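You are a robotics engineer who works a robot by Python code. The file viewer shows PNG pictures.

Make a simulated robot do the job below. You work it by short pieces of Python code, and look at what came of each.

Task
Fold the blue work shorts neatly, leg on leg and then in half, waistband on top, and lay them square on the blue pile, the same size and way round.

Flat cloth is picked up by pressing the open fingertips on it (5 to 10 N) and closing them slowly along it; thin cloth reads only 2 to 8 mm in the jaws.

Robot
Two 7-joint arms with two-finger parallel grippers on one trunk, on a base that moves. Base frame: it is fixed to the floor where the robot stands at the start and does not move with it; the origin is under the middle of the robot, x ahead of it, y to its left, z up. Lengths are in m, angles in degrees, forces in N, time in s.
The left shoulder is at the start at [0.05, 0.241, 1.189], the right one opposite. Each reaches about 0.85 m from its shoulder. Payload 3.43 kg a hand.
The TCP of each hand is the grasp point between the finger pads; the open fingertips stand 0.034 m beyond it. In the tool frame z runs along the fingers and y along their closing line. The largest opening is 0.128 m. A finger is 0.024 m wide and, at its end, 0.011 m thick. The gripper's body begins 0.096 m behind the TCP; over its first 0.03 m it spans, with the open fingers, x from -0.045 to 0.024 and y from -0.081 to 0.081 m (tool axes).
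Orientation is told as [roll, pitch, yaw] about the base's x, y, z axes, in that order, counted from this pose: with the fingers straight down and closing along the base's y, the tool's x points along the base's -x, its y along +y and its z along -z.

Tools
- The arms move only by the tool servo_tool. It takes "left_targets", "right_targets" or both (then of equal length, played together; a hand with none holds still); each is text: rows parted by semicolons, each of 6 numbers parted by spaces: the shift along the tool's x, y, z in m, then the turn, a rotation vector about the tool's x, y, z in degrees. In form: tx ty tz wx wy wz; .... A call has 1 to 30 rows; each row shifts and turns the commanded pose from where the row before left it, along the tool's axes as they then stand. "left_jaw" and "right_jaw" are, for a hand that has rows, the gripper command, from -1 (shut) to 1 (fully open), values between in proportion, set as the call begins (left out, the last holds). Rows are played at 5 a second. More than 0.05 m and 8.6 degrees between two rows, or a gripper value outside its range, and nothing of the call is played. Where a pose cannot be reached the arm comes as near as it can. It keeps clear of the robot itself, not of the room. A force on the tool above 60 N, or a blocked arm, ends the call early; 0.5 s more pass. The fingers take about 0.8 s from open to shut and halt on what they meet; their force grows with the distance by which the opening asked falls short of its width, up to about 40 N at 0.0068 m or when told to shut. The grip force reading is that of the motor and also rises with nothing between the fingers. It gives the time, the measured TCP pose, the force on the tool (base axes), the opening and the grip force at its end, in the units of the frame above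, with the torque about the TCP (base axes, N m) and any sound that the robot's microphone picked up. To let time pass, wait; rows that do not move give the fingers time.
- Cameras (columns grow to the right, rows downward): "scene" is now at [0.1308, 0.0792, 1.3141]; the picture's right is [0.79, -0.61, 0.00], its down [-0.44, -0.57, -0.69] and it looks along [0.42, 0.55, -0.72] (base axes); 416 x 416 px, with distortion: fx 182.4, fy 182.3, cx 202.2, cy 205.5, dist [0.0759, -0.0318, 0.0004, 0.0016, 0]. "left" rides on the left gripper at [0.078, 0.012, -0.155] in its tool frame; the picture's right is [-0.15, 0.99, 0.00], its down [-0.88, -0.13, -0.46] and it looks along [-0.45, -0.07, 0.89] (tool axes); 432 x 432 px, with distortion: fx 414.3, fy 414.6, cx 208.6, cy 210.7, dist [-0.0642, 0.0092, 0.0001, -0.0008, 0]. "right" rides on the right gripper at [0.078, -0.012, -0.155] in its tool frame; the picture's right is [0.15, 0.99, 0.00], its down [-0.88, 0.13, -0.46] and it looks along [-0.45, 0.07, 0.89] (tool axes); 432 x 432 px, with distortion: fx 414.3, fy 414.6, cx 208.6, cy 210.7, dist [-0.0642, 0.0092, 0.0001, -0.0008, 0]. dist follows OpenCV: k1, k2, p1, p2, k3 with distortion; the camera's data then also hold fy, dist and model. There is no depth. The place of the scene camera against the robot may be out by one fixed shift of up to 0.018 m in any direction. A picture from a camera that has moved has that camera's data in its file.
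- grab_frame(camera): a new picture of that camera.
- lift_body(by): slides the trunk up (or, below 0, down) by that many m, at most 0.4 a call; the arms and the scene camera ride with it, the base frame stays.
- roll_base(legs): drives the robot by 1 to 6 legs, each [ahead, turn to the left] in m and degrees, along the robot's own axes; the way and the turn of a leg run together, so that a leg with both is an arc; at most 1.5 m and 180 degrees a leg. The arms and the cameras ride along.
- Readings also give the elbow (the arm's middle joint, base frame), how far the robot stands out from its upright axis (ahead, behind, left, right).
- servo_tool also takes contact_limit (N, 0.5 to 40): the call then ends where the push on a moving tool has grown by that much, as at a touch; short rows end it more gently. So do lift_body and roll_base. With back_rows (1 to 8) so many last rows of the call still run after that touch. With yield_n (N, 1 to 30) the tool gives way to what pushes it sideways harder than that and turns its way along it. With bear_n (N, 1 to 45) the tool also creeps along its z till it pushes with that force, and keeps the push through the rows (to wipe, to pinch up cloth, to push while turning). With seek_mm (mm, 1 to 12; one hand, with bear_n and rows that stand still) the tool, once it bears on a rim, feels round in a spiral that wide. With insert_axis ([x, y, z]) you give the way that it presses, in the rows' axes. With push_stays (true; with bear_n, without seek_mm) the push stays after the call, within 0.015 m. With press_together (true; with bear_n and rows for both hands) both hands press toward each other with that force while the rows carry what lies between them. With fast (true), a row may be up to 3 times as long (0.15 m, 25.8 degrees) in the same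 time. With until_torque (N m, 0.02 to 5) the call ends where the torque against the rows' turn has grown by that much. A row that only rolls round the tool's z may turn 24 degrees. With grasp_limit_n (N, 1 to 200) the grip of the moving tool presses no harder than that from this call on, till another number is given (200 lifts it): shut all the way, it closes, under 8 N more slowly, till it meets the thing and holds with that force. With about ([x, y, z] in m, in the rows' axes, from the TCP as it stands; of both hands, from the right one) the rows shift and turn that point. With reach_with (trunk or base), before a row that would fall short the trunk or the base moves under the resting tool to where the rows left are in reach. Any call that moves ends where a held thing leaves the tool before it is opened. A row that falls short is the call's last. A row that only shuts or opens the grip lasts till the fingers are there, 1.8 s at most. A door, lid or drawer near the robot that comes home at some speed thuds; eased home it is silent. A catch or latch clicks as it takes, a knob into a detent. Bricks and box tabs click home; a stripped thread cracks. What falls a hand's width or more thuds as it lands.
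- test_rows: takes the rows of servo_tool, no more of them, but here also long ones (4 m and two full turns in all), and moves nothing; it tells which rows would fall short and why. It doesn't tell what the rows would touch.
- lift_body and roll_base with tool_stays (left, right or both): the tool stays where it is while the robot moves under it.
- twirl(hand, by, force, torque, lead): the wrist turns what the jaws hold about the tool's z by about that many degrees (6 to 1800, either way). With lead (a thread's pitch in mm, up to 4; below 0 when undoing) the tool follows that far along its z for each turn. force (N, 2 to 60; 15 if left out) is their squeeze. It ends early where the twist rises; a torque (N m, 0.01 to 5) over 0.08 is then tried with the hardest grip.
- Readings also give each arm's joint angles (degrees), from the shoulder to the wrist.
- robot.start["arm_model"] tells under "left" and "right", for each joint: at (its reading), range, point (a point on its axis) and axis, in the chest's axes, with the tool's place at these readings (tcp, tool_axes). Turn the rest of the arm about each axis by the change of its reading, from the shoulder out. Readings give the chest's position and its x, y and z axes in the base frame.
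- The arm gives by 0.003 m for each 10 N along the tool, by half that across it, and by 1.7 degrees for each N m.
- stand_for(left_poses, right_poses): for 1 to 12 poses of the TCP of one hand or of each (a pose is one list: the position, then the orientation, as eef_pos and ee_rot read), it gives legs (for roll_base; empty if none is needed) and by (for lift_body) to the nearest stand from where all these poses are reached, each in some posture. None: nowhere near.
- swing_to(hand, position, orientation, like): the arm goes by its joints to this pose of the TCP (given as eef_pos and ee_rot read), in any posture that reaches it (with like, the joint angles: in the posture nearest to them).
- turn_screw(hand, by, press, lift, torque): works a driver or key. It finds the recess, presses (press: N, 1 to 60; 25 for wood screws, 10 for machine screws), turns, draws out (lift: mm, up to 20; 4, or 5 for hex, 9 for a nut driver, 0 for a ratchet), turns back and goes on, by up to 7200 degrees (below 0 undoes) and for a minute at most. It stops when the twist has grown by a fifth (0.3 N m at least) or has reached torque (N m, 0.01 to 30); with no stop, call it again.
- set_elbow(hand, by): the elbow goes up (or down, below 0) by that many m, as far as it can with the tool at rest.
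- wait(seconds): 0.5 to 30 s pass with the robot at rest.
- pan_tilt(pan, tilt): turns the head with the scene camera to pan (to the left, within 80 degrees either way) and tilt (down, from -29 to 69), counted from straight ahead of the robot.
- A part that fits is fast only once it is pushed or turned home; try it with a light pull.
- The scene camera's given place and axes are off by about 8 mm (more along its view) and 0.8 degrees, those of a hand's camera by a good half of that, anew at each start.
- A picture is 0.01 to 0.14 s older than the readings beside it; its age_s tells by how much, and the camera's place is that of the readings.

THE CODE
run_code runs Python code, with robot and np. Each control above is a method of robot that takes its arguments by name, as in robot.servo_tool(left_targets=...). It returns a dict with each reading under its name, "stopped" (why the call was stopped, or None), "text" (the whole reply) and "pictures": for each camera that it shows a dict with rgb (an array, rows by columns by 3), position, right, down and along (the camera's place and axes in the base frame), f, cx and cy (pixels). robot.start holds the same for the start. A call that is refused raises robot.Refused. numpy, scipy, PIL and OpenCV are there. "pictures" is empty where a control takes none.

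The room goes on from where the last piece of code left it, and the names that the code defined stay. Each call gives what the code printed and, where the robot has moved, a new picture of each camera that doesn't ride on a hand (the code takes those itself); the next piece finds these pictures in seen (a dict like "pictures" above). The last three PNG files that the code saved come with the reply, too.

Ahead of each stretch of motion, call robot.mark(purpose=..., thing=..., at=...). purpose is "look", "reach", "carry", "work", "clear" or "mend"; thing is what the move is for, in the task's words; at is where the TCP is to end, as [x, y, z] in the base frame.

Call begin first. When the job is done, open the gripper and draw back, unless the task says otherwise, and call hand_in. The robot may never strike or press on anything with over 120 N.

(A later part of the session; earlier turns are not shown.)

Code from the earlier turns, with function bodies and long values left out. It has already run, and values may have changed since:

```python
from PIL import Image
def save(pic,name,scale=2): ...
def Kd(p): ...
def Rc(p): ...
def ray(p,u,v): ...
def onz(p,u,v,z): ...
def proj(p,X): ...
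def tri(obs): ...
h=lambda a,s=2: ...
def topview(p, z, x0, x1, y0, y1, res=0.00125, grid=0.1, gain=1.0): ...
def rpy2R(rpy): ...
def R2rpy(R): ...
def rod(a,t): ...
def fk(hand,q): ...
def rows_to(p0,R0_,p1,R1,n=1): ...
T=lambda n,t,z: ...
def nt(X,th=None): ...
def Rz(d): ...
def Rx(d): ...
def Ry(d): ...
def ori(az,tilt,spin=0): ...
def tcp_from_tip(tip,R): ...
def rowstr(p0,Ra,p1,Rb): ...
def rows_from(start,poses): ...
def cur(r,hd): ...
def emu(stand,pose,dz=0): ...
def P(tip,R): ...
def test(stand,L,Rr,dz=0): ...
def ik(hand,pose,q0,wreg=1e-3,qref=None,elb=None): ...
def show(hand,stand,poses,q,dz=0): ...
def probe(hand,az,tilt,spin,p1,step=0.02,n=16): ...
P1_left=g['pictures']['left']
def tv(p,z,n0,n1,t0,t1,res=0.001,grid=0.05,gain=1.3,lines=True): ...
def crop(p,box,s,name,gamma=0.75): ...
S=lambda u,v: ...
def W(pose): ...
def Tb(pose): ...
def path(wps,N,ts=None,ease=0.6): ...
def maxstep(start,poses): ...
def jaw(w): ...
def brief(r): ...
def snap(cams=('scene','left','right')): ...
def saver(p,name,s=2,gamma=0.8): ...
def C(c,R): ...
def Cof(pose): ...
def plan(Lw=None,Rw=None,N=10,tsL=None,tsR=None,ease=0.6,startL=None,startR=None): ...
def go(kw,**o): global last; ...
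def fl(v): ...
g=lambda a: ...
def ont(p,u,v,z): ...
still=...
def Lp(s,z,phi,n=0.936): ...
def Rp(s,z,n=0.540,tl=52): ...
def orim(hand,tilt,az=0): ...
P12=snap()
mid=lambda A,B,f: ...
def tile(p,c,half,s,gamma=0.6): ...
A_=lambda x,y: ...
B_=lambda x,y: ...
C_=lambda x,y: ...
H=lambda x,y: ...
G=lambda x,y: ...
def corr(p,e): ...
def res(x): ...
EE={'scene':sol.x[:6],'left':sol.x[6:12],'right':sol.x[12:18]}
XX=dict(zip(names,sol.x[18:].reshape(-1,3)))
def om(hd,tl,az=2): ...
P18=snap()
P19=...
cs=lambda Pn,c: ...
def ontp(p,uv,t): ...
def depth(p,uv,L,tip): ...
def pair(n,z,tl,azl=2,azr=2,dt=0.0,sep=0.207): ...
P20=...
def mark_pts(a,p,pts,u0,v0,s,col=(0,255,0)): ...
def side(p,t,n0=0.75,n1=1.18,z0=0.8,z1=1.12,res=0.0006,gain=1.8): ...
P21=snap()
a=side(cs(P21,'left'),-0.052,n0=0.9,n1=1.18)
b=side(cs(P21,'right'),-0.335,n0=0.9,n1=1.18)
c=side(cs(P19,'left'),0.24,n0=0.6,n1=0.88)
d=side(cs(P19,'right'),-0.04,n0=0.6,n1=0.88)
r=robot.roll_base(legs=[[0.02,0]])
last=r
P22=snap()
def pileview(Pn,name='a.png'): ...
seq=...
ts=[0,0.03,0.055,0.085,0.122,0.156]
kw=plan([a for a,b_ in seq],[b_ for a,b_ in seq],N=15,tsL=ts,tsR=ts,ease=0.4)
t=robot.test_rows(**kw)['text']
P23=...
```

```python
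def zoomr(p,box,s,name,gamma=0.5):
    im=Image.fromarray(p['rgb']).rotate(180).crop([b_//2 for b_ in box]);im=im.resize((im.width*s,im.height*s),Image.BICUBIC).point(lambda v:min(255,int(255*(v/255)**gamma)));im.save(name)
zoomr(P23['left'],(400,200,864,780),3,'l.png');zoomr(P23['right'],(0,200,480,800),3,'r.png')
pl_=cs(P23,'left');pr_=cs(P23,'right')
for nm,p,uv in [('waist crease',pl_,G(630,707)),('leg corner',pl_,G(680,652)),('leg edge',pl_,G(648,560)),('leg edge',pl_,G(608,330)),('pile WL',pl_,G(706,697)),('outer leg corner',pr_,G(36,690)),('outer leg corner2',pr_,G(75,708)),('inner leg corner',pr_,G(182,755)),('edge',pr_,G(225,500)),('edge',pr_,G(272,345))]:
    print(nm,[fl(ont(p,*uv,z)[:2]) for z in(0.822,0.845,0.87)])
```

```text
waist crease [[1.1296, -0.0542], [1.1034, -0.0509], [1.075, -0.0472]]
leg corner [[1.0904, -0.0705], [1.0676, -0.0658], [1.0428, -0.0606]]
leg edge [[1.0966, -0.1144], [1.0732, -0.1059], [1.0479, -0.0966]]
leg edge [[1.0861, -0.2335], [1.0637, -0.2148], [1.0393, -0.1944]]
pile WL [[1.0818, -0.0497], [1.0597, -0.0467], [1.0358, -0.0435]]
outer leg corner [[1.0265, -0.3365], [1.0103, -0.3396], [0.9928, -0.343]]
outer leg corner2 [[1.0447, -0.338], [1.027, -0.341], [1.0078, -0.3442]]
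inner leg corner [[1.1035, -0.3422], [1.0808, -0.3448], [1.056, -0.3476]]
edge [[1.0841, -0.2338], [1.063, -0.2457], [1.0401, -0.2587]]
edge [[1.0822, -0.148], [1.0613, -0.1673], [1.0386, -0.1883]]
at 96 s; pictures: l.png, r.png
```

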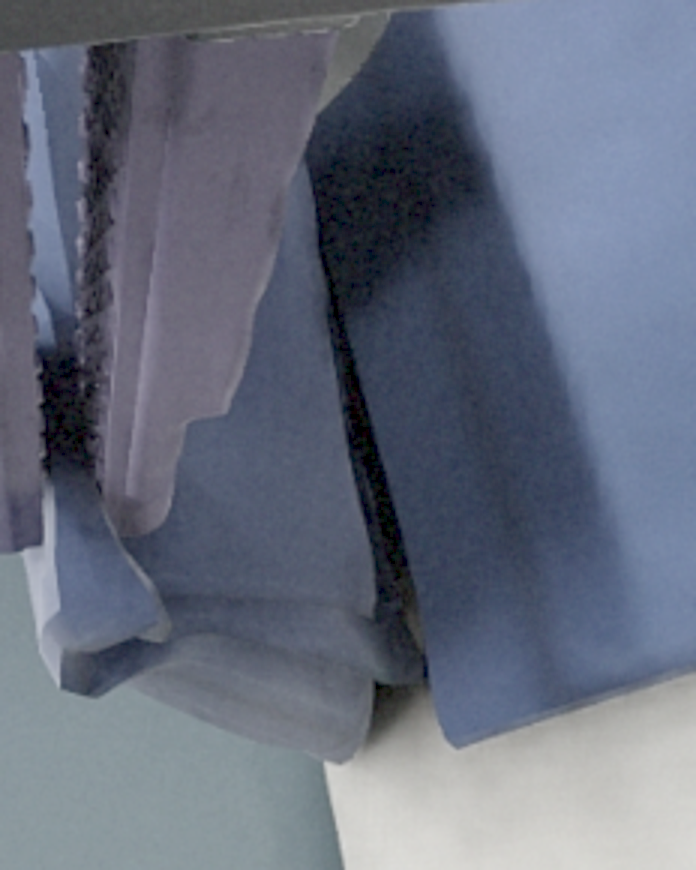

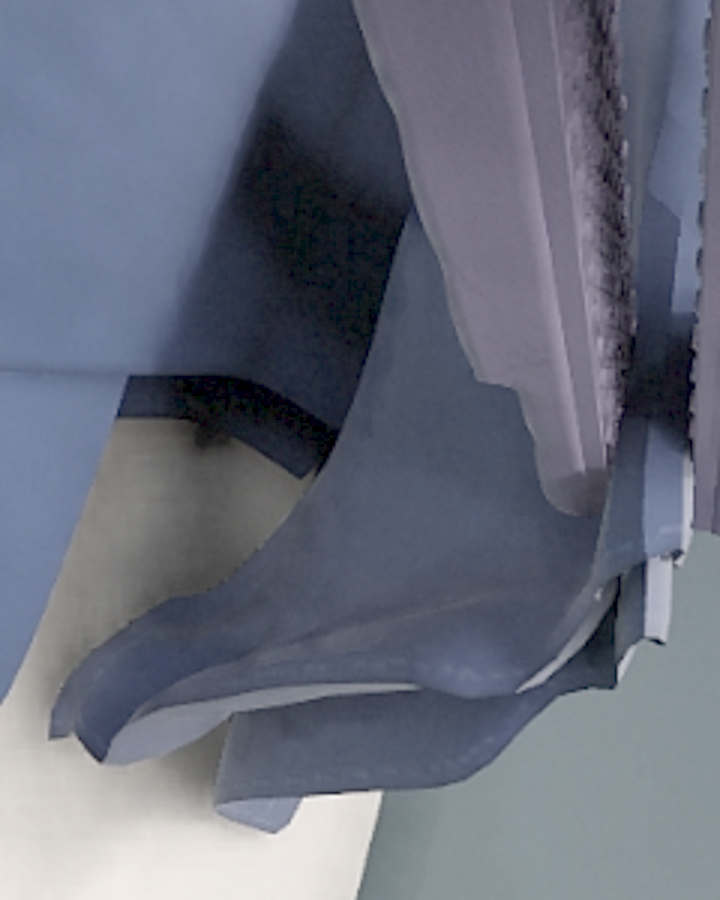

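```python
seq=[pair(0.95,0.985,61),pair(0.905,0.952,60),pair(0.862,0.906,60)]
kw=plan([a for a,b_ in seq],[b_ for a,b_ in seq],N=14,ease=0.4)
t=robot.test_rows(**kw)['text'];print(t)
if t.startswith('every'):
    robot.mark(purpose='carry',thing='folded blue work shorts, onto the blue pile',at=fl(W(seq[-1][0])[0]))
    go(kw)
    P24=snap();pileview(P24);saver(P24['right'],'r.png',gamma=0.6);saver(P24['left'],'l.png',gamma=0.6)
```

```text
every row is in reach
t 99.4 stopped None base [0.1868, 0.2106, 8.8] chest z 1.1861
  left tcp [ 0.8324 -0.0896  0.9238] tip [ 0.8619 -0.0886  0.9069] z [ 0.87  0.03 -0.5 ] F [ 0.9 -0.2 -0.8] gap 0.0074 grip 31.0 elb [0.64 0.17 1.18] q [  91  -12 -120   72   41  -83   28]
  right tcp [ 0.8392 -0.2966  0.9238] tip [ 0.8686 -0.2955  0.9068] z [ 0.87  0.03 -0.5 ] F [ 2.3 -0.4  1.2] gap 0.0106 grip 24.9 elb [ 0.37 -0.41  1.12] q [ 73  52 -92  92  27 -26 -29]
  > left joints allow a turn about the tool's z of: [70.0, -190.0]
  > right joints allow a turn about the tool's z of: [310.0, -220.0]
origin 170 64 scale 7
at 100 s; pictures: scene, a.png, r.png, l.png
```

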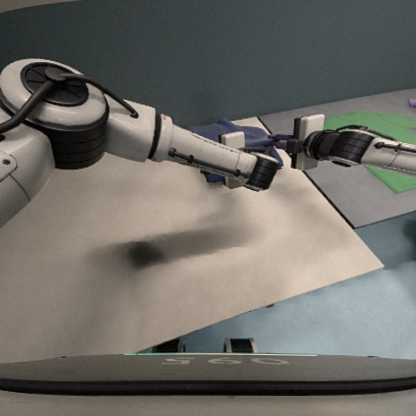

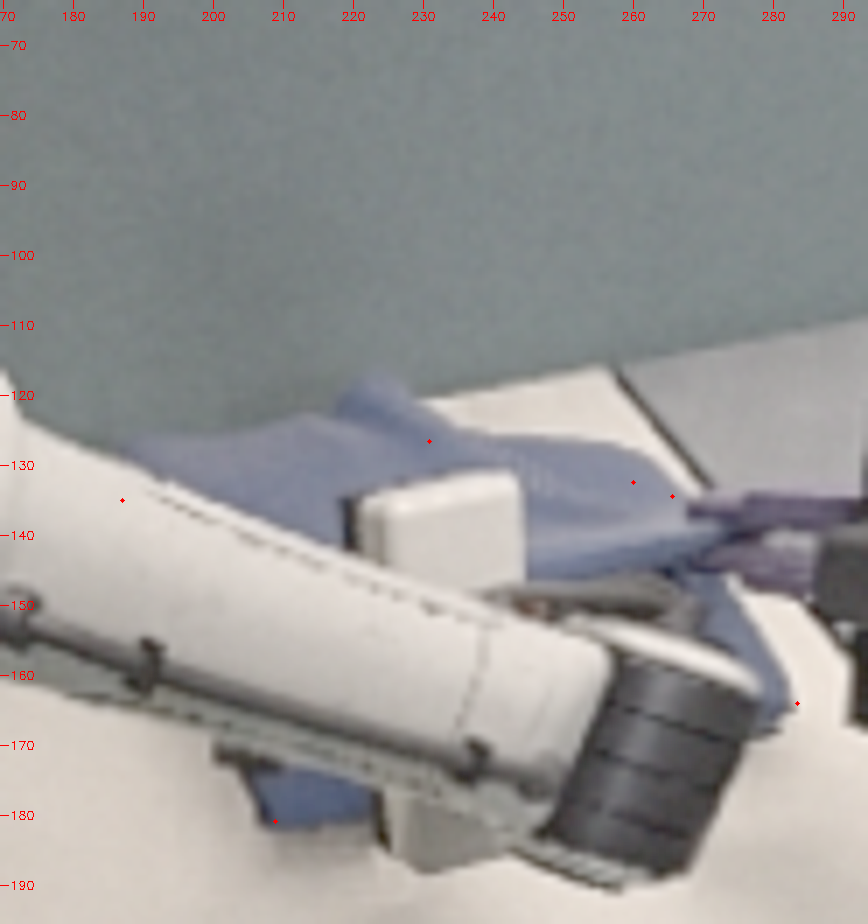

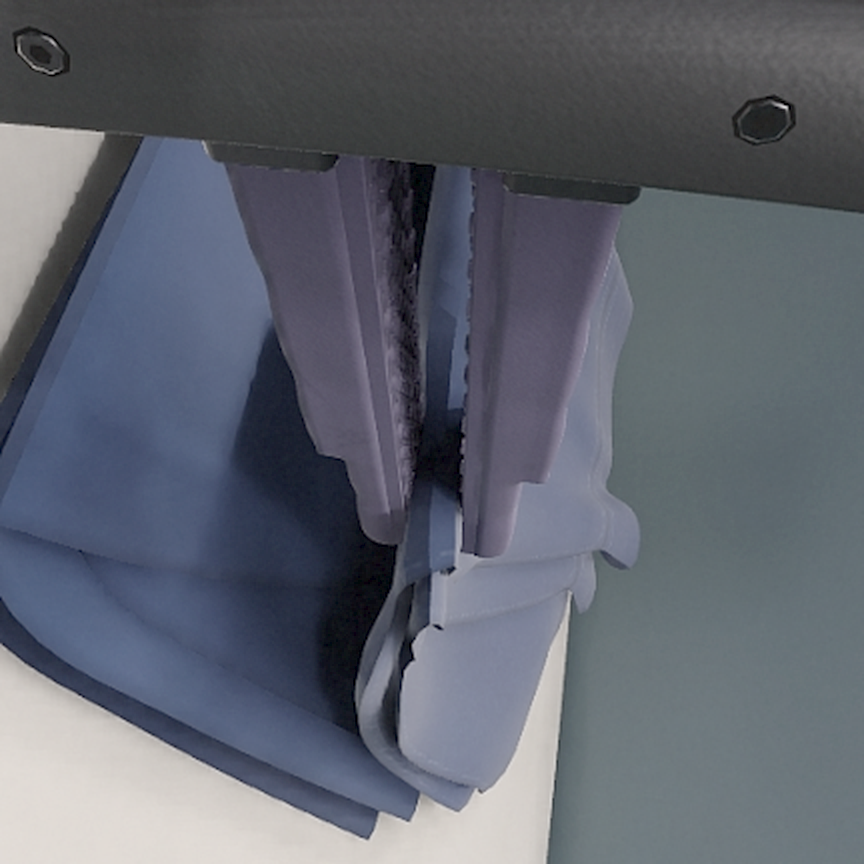

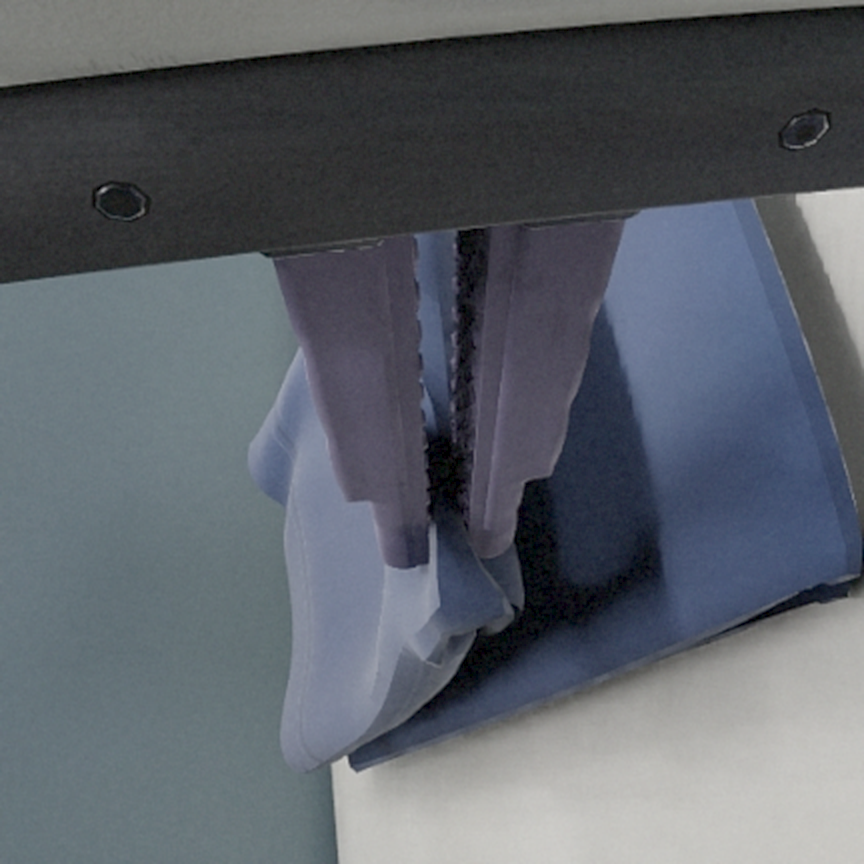

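```python
sc=cs(P24,'scene');pl_=cs(P24,'left');pr_=cs(P24,'right')
D_=lambda x,y:(170+(x+.5)/7-.5,64+(y+.5)/7-.5)
for nm,obs in [('my WL',[(pl_,*G(287,765)),(sc,*D_(122,440))]),
 ('my WR top',[(pr_,*G(638,530)),(pl_,*G(249,460)),(sc,*D_(380,372))]),
 ('pile WL',[(pl_,*G(350,760)),(cs(P23,'left'),*G(706,697)),(cs(P12,'scene'),*A_(70,235))]),
 ('pile NL',[(pl_,*G(858,577)),(cs(P19,'right'),*G(163,777)),(corr(P1_left,EE['left']),*H(606,133))]),
 ('pile H1',[(pr_,*G(371,838)),(corr(P1_left,EE['left']),*H(330,519))]),('pile H2',[(pr_,*G(410,821)),(corr(P1_left,EE['left']),*H(360,523))])]:
    X,e=tri(obs);print(nm,nt(X).round(4),e)
for nm,p,uv in [('hem outer leg',pr_,G(460,810)),('hem inner leg',pr_,G(482,792)),('waist low corner',pr_,G(585,612))]:
    print(nm,[fl(ont(p,*uv,z)[:2]) for z in(0.845,0.855,0.865)])
zoomr(P24['right'],(300,440,680,864),4,'r.png',0.6);zoomr(P24['left'],(230,400,600,800),4,'l.png',0.6)
```

```text
my WL [ 1.0929 -0.0545  0.8622] [0.0005, 0.0005]
my WR top [ 1.0815 -0.2051  0.8816] [0.0009, 0.0022, 0.0028]
pile WL [ 1.0617 -0.0483  0.8442] [0.003, 0.0017, 0.0021]
pile NL [ 0.8022 -0.0561  0.842 ] [0.0007, 0.0008, 0.0014]
pile H1 [ 0.9965 -0.3653  0.8218] [0.0059, 0.0059]
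pile H2 [ 1.0237 -0.3551  0.8174] [0.0035, 0.0035]
hem outer leg [[1.0069, -0.3495], [0.9892, -0.3513], [0.9714, -0.353]]
hem inner leg [[1.0222, -0.3405], [1.0035, -0.3428], [0.9849, -0.3451]]
waist low corner [[1.1098, -0.2359], [1.0858, -0.2446], [1.0617, -0.2533]]
at 100 s; pictures: r.png, l.png
```

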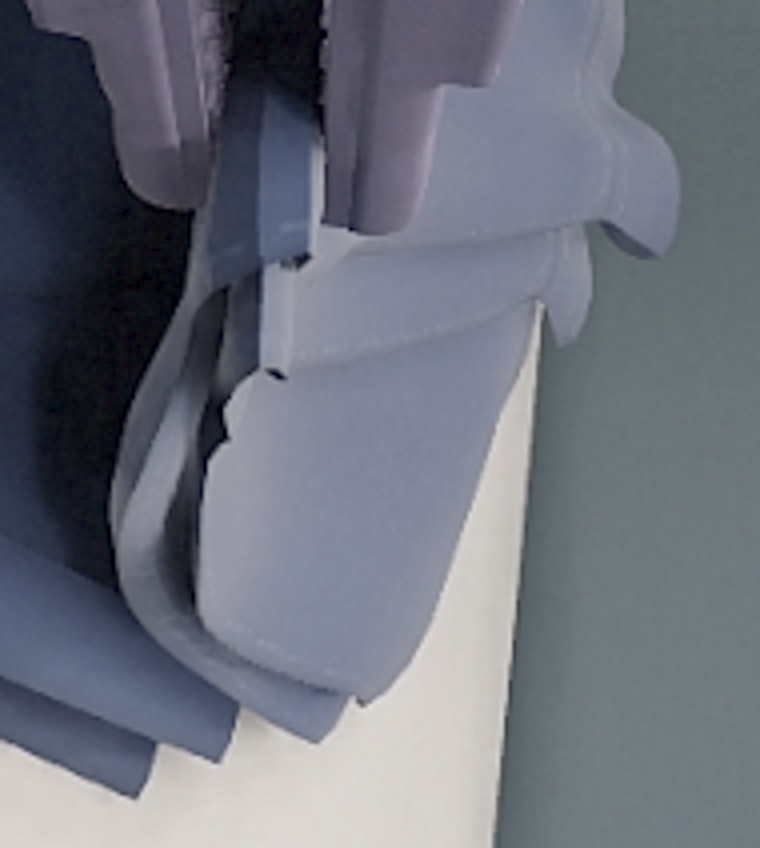

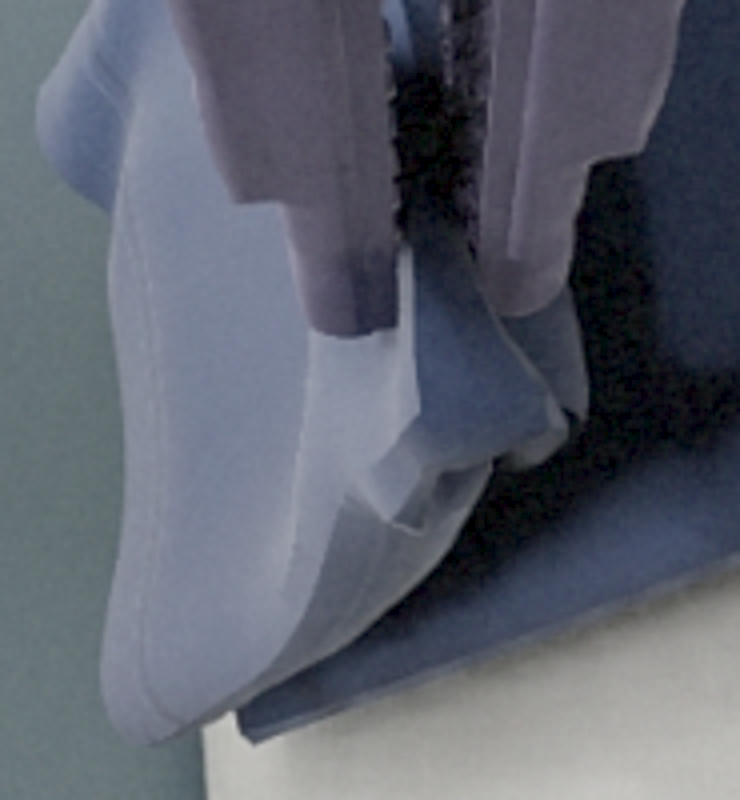

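```python
a_,b_=pair(0.833,0.879,60)
kw=plan([a_],[b_],N=5,ease=0.6)
t=robot.test_rows(**kw)['text'];print(t)
assert t.startswith('every')
robot.mark(purpose='carry',thing='folded blue work shorts, onto the blue pile',at=fl(W(a_)[0]))
go(kw)
P25=snap();pileview(P25);saver(P25['right'],'r.png',gamma=0.6);saver(P25['left'],'l.png',gamma=0.6)
seq=[pair(0.80,0.884,60),pair(0.765,0.895,59),pair(0.72,0.94,52)]
kw2=plan([a for a,b in seq],[b for a,b in seq],N=10,ease=0.5)
print(robot.test_rows(**kw2)['text'])
```

```text
every row is in reach
t 100.8 stopped None base [0.1868, 0.2106, 8.8] chest z 1.1925
  left tcp [ 0.8038 -0.0905  0.8958] tip [ 0.8332 -0.0895  0.8788] z [ 0.87  0.03 -0.5 ] F [2.3 0.5 0.8] gap 0.0074 grip 31.3 elb [0.63 0.17 1.15] q [  84  -13 -119   73   36  -87   31]
  right tcp [ 0.8108 -0.2969  0.8957] tip [ 0.8402 -0.2958  0.8787] z [ 0.87  0.03 -0.5 ] F [ 1.3 -0.4  0.3] gap 0.0106 grip 24.7 elb [ 0.34 -0.41  1.11] q [ 64  55 -88  95  17 -26 -24]
  > left joints allow a turn about the tool's z of: [60.0, -190.0]
  > right joints allow a turn about the tool's z of: [310.0, -220.0]
origin 170 64 scale 7
every row is in reach
at 101 s; pictures: scene, a.png, r.png, l.png
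```

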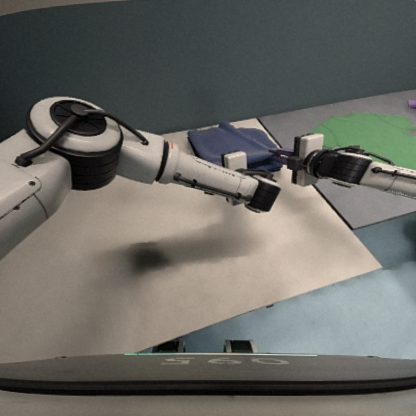

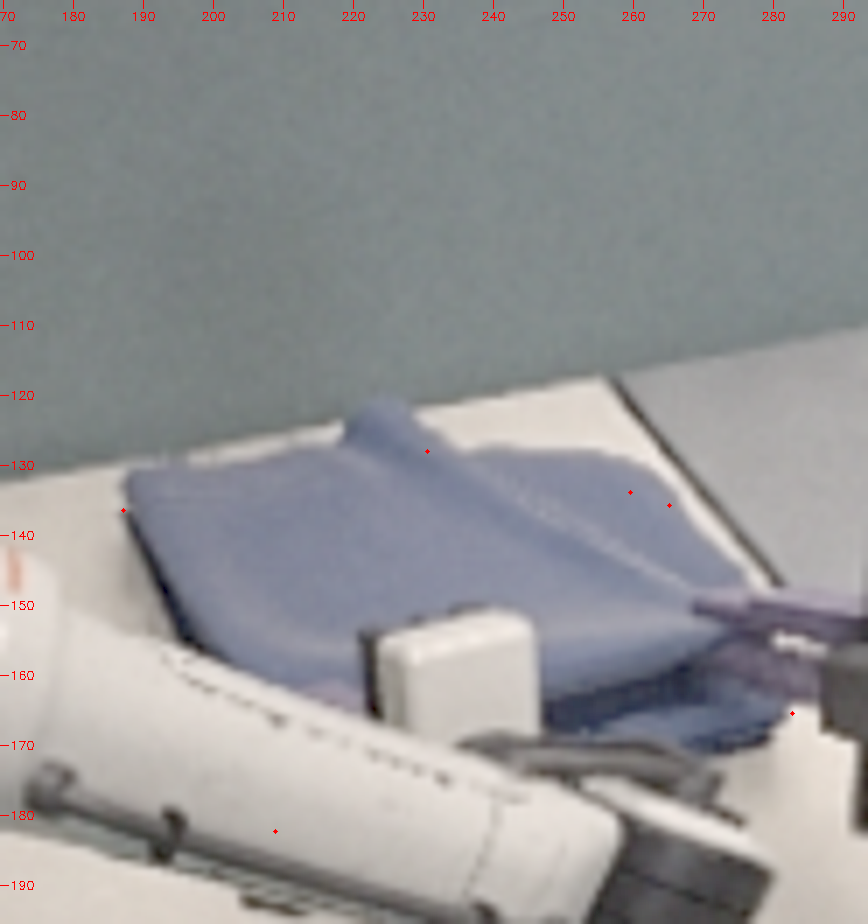

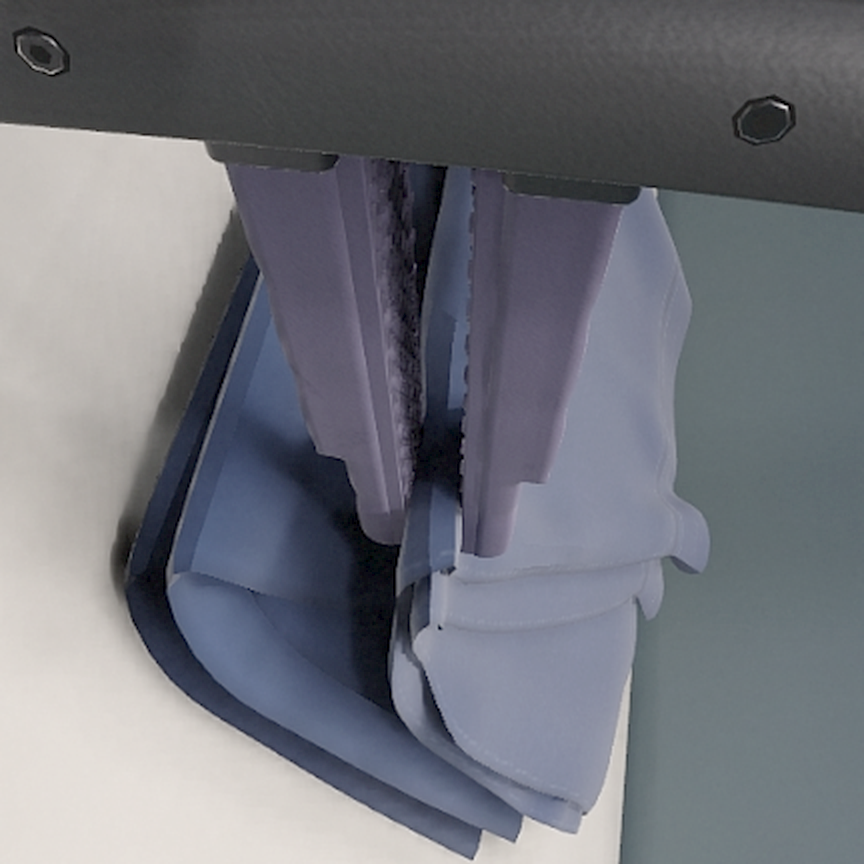

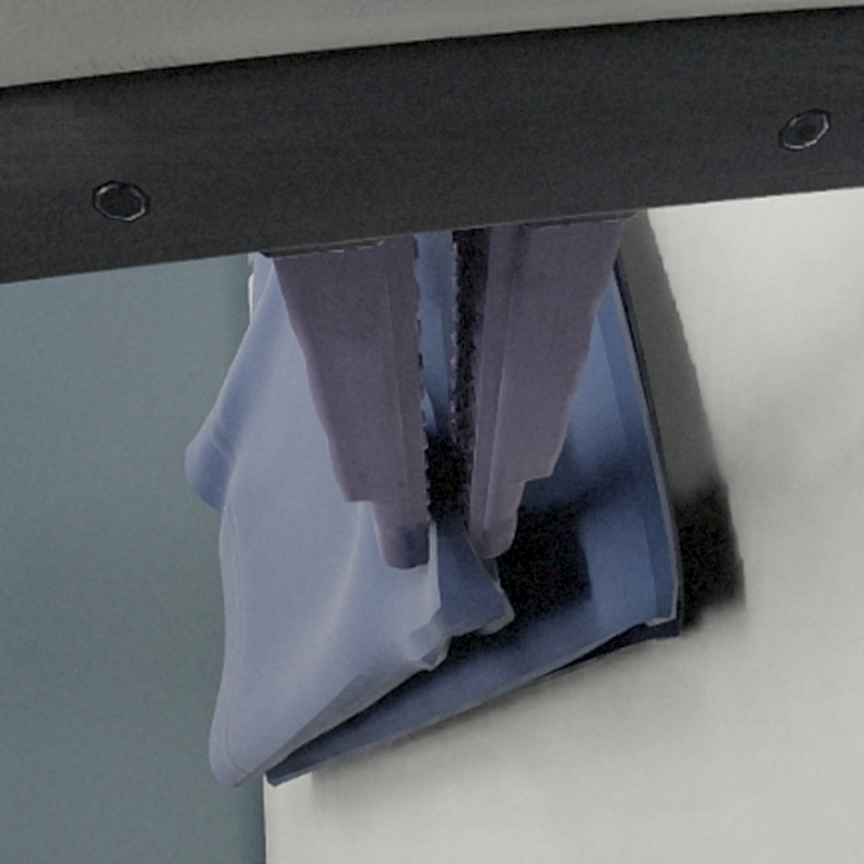

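```python
sc=cs(P25,'scene');pl_=cs(P25,'left');pr_=cs(P25,'right')
for nm,obs in [('my WL',[(pl_,*G(215,775)),(sc,*D_(122,470))]),
 ('my WR top',[(pr_,*G(709,540)),(pl_,*G(185,466)),(sc,*D_(382,395))]),
 ('my hem',[(pr_,*G(585,812)),(sc,*D_(662,470))]),
 ('pile NR top',[(pr_,*G(175,575)),(cs(P24,'right'),*G(3,527))]),
 ('pile NL top',[(pl_,*G(652,621)),(cs(P24,'left'),*G(838,580))]),
 ('ridge R',[(pr_,*G(440,628)),(cs(P18,'right'),*G(440,628))])][:5]:
    X,e=tri(obs);print(nm,nt(X).round(4),e)
# ridge ends in the tool frame, taking their known distance from the fingers sideways
for hd,p,uv,x in [('right',pr_,G(440,628),0.038),('right',pr_,G(445,570),0.024),('left',pl_,G(470,632),0.034)]:
    pos,R=cur(last,hd);o,w=ray(p,*uv);o=R.T@(o-pos);w=R.T@w;X=o+w*(x-o[0])/w[0];print(hd,X.round(3),nt(pos+R@X).round(3))
```

```text
my WL [ 1.0722 -0.0516  0.8645] [0.0019, 0.0019]
my WR top [ 1.0689 -0.2043  0.8829] [0.0007, 0.002, 0.0015]
my hem [ 0.9861 -0.3443  0.863 ] [0.0003, 0.0003]
pile NR top [ 0.8099 -0.3236  0.8292] [0.0009, 0.0009]
pile NL top [ 0.8038 -0.0555  0.8461] [0.0, 0.0]
right [ 0.038 -0.005  0.002] [ 0.817 -0.335  0.899]
right [ 0.024 -0.004  0.01 ] [ 0.822 -0.32   0.894]
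left [ 0.034 -0.002  0.017] [ 0.817 -0.056  0.886]
at 101 s; pictures: none, as the robot has not moved
```

```python
seq=[pair(0.80,0.883,60),pair(0.765,0.893,59),pair(0.715,0.95,52)]
kw2=plan([a for a,b in seq],[b for a,b in seq],N=11,ease=0.5)
kw2={k:still(3)+';'+v for k,v in kw2.items()}
t=robot.test_rows(**kw2)['text'];print(t);assert t.startswith('every')
robot.mark(purpose='clear',thing='folded blue work shorts',at=fl(W(seq[-1][0])[0]))
go(kw2,left_jaw=jaw(0.036),right_jaw=jaw(0.036))
P26=snap();pileview(P26);saver(P26['right'],'r.png',gamma=0.6);saver(P26['left'],'l.png',gamma=0.6)
```

```text
every row is in reach
t 104.6 stopped None base [0.1868, 0.2106, 8.8] chest z 1.1925
  left tcp [ 0.6877 -0.0937  0.9718] tip [ 0.7144 -0.0928  0.9507] z [ 0.78  0.03 -0.62] F [-0.6  0.3 -1.5] gap 0.0365 grip 0.0 elb [0.63 0.16 1.19] q [  91  -14 -104   91   48 -105   33]
  right tcp [ 0.6948 -0.3007  0.9714] tip [ 0.7215 -0.2998  0.9504] z [ 0.79  0.03 -0.62] F [ 0.6  0.1 -0.6] gap 0.0355 grip 0.1 elb [ 0.25 -0.44  1.17] q [ 75  76 -89 123  42 -39 -40]
  > left joints allow a turn about the tool's z of: [70.0, -150.0]
  > right joints allow a turn about the tool's z of: [220.0, -140.0]
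origin 170 64 scale 7
at 105 s; pictures: scene, a.png, r.png, l.png
```

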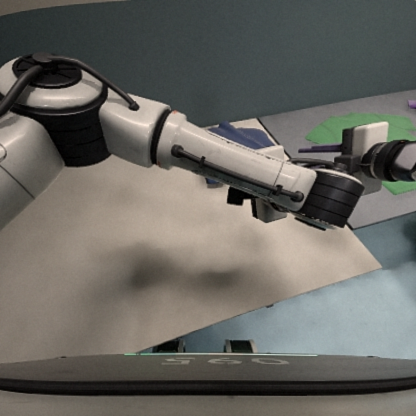

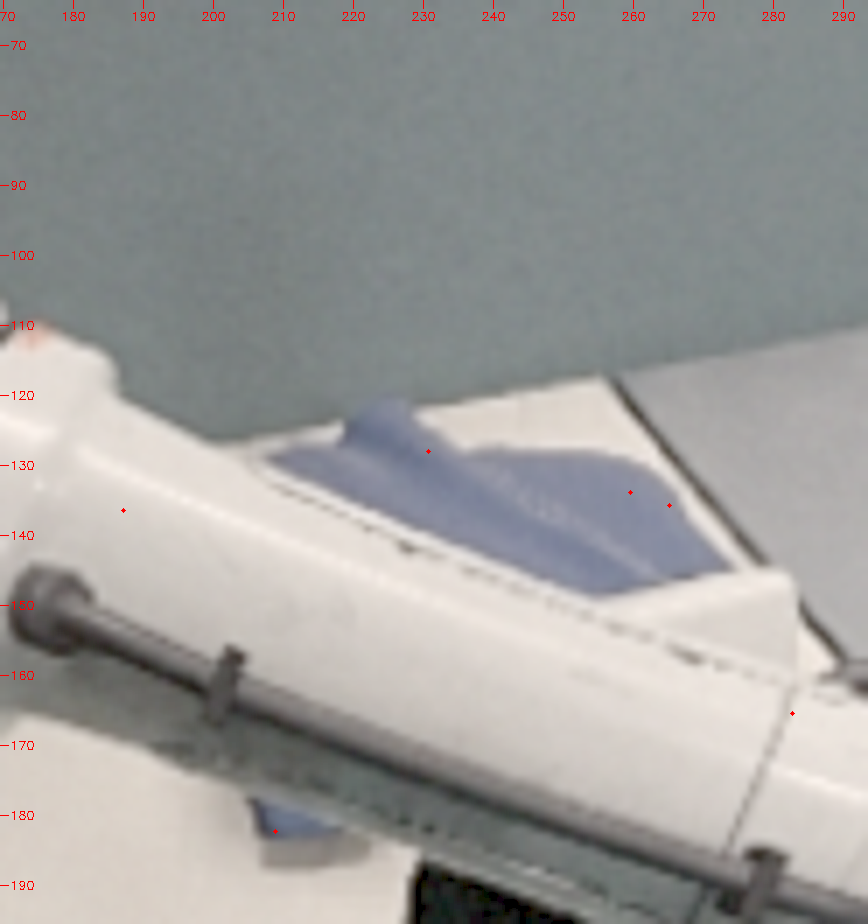

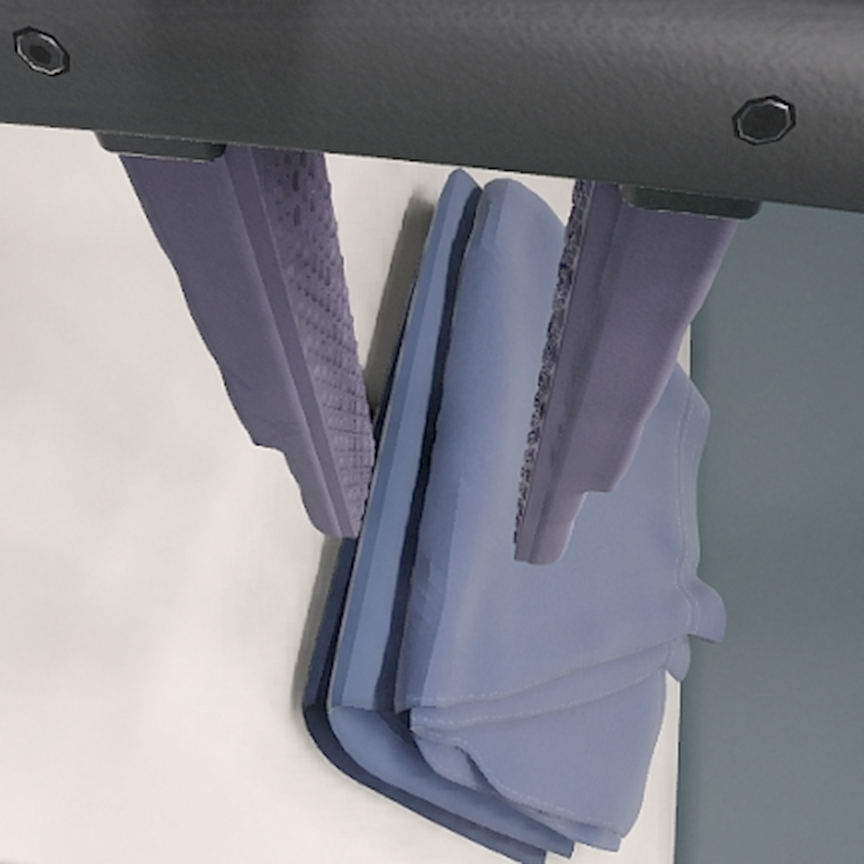

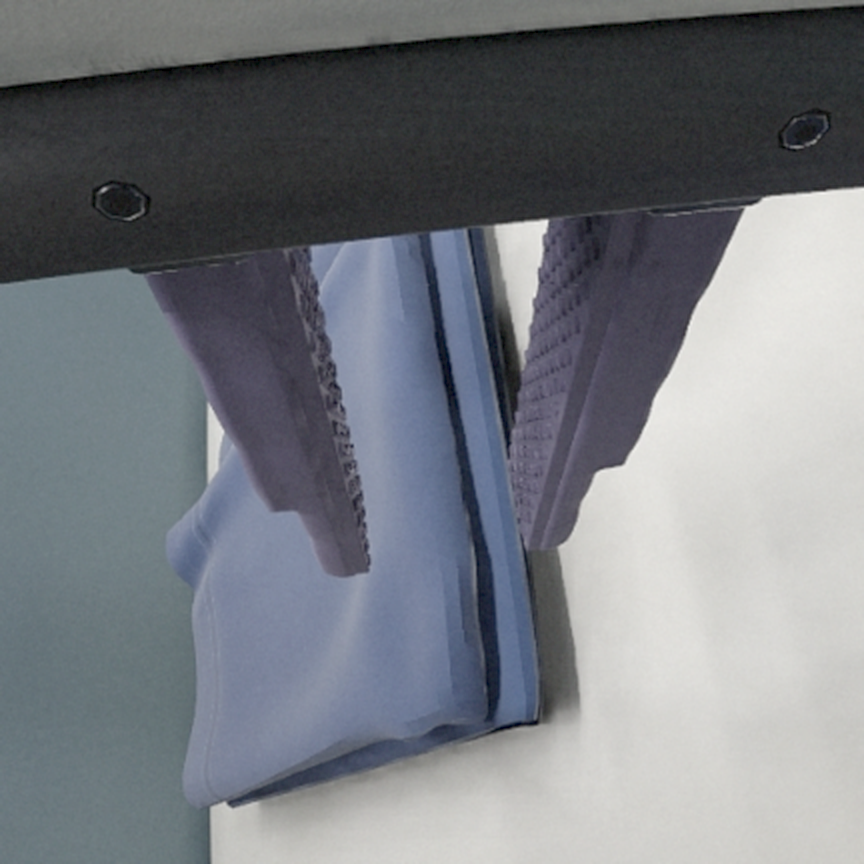

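```python
Lw=[P([0.70,0.14,0.99],om('left',35))];Rw=[P([0.69,-0.31,0.99],om('right',38))]
kw=plan(Lw,Rw,N=10,ease=0.6)
t=robot.test_rows(**kw)['text'];print(t);assert t.startswith('every')
robot.mark(purpose='clear',thing='folded blue work shorts',at=fl(W(Lw[0])[0]))
go(kw,left_jaw=1,right_jaw=1)
P27=snap();pileview(P27);saver(P27['right'],'r.png',gamma=0.6)
Image.fromarray(np.hstack([tv(cs(P22,'scene'),0.845,0.74,1.16,-0.42,0.02,res=0.0008,gain=1.8),tv(cs(P27,'scene'),0.868,0.74,1.16,-0.42,0.02,res=0.0008,gain=1.8)])).save('b.png')
```

```text
every row is in reach
t 107.0 stopped None base [0.1868, 0.2106, 8.8] chest z 1.1899
  left tcp [0.6804 0.1393 1.0182] tip [0.7    0.1399 0.9904] z [ 0.58  0.02 -0.82] F [-0.3 -1.2 -0.9] gap 0.1279 grip 0.0 elb [0.66 0.4  1.28] q [ 110   32 -103  137   70  -94   32]
  right tcp [ 0.6693 -0.3102  1.017 ] tip [ 0.6904 -0.3096  0.9903] z [ 0.62  0.02 -0.78] F [ 2.5  0.3 -0.3] gap 0.1279 grip 0.0 elb [ 0.25 -0.44  1.19] q [ 89  76 -86 121  72 -59 -58]
  > left joints allow a turn about the tool's z of: [210.0, -150.0]
  > right joints allow a turn about the tool's z of: [230.0, -110.0]
origin 170 64 scale 7
at 107 s; pictures: scene, a.png, r.png, b.png
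```

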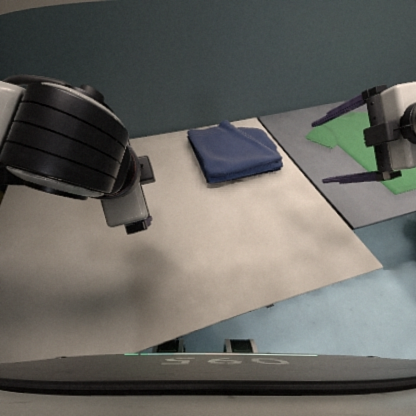

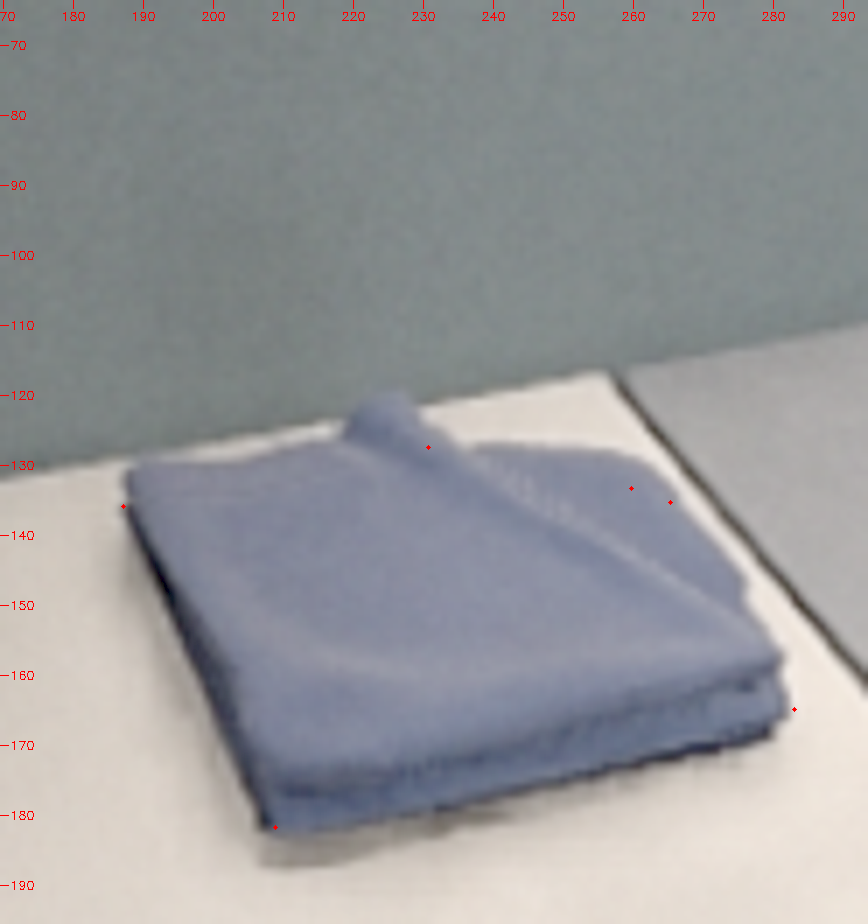

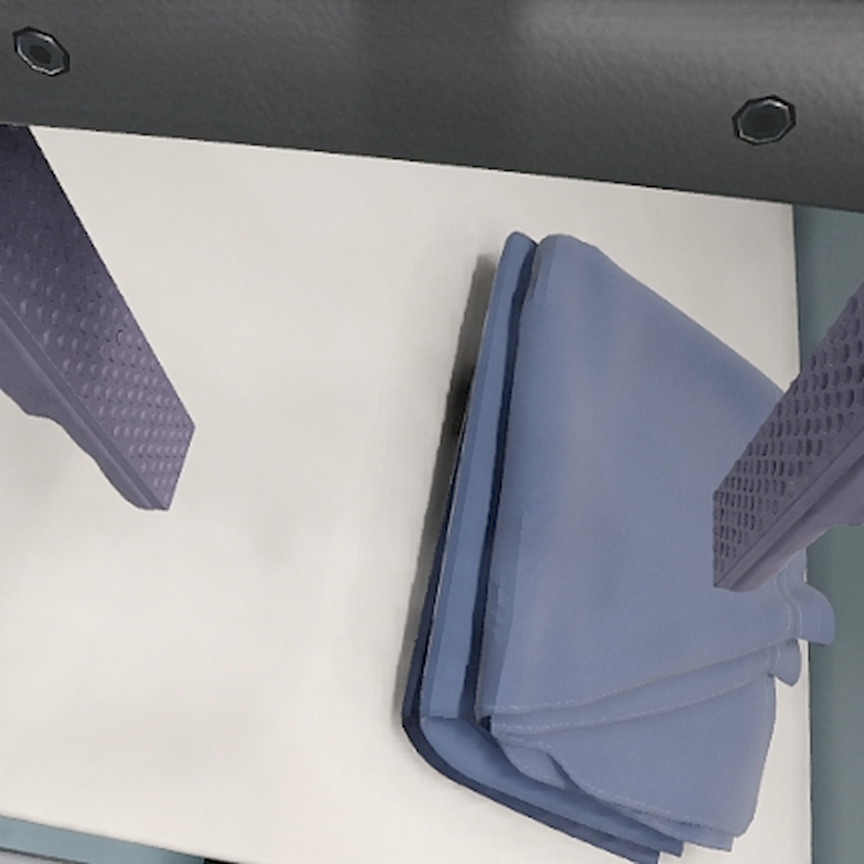

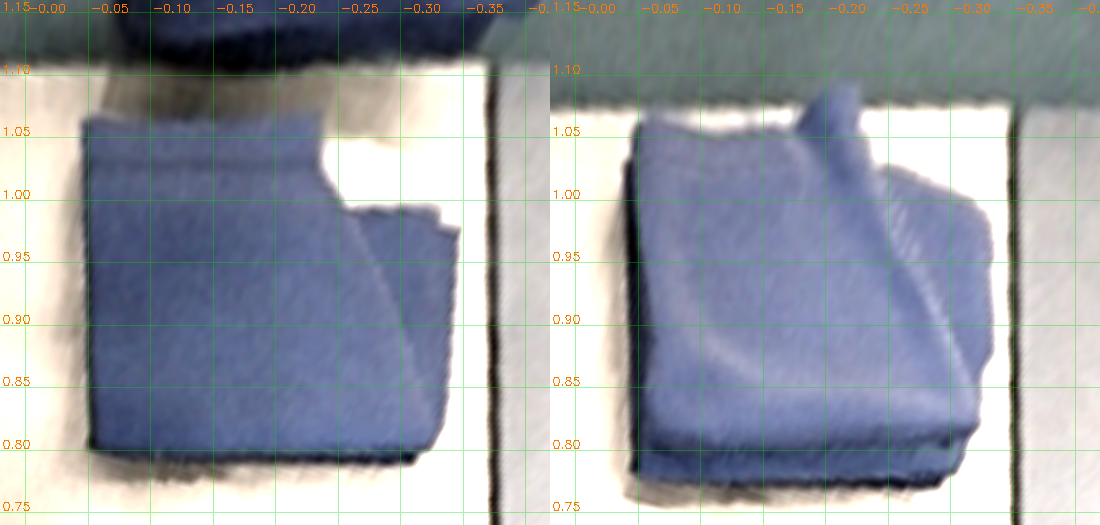

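Request:
hand_in()

```text
Handed in.
```

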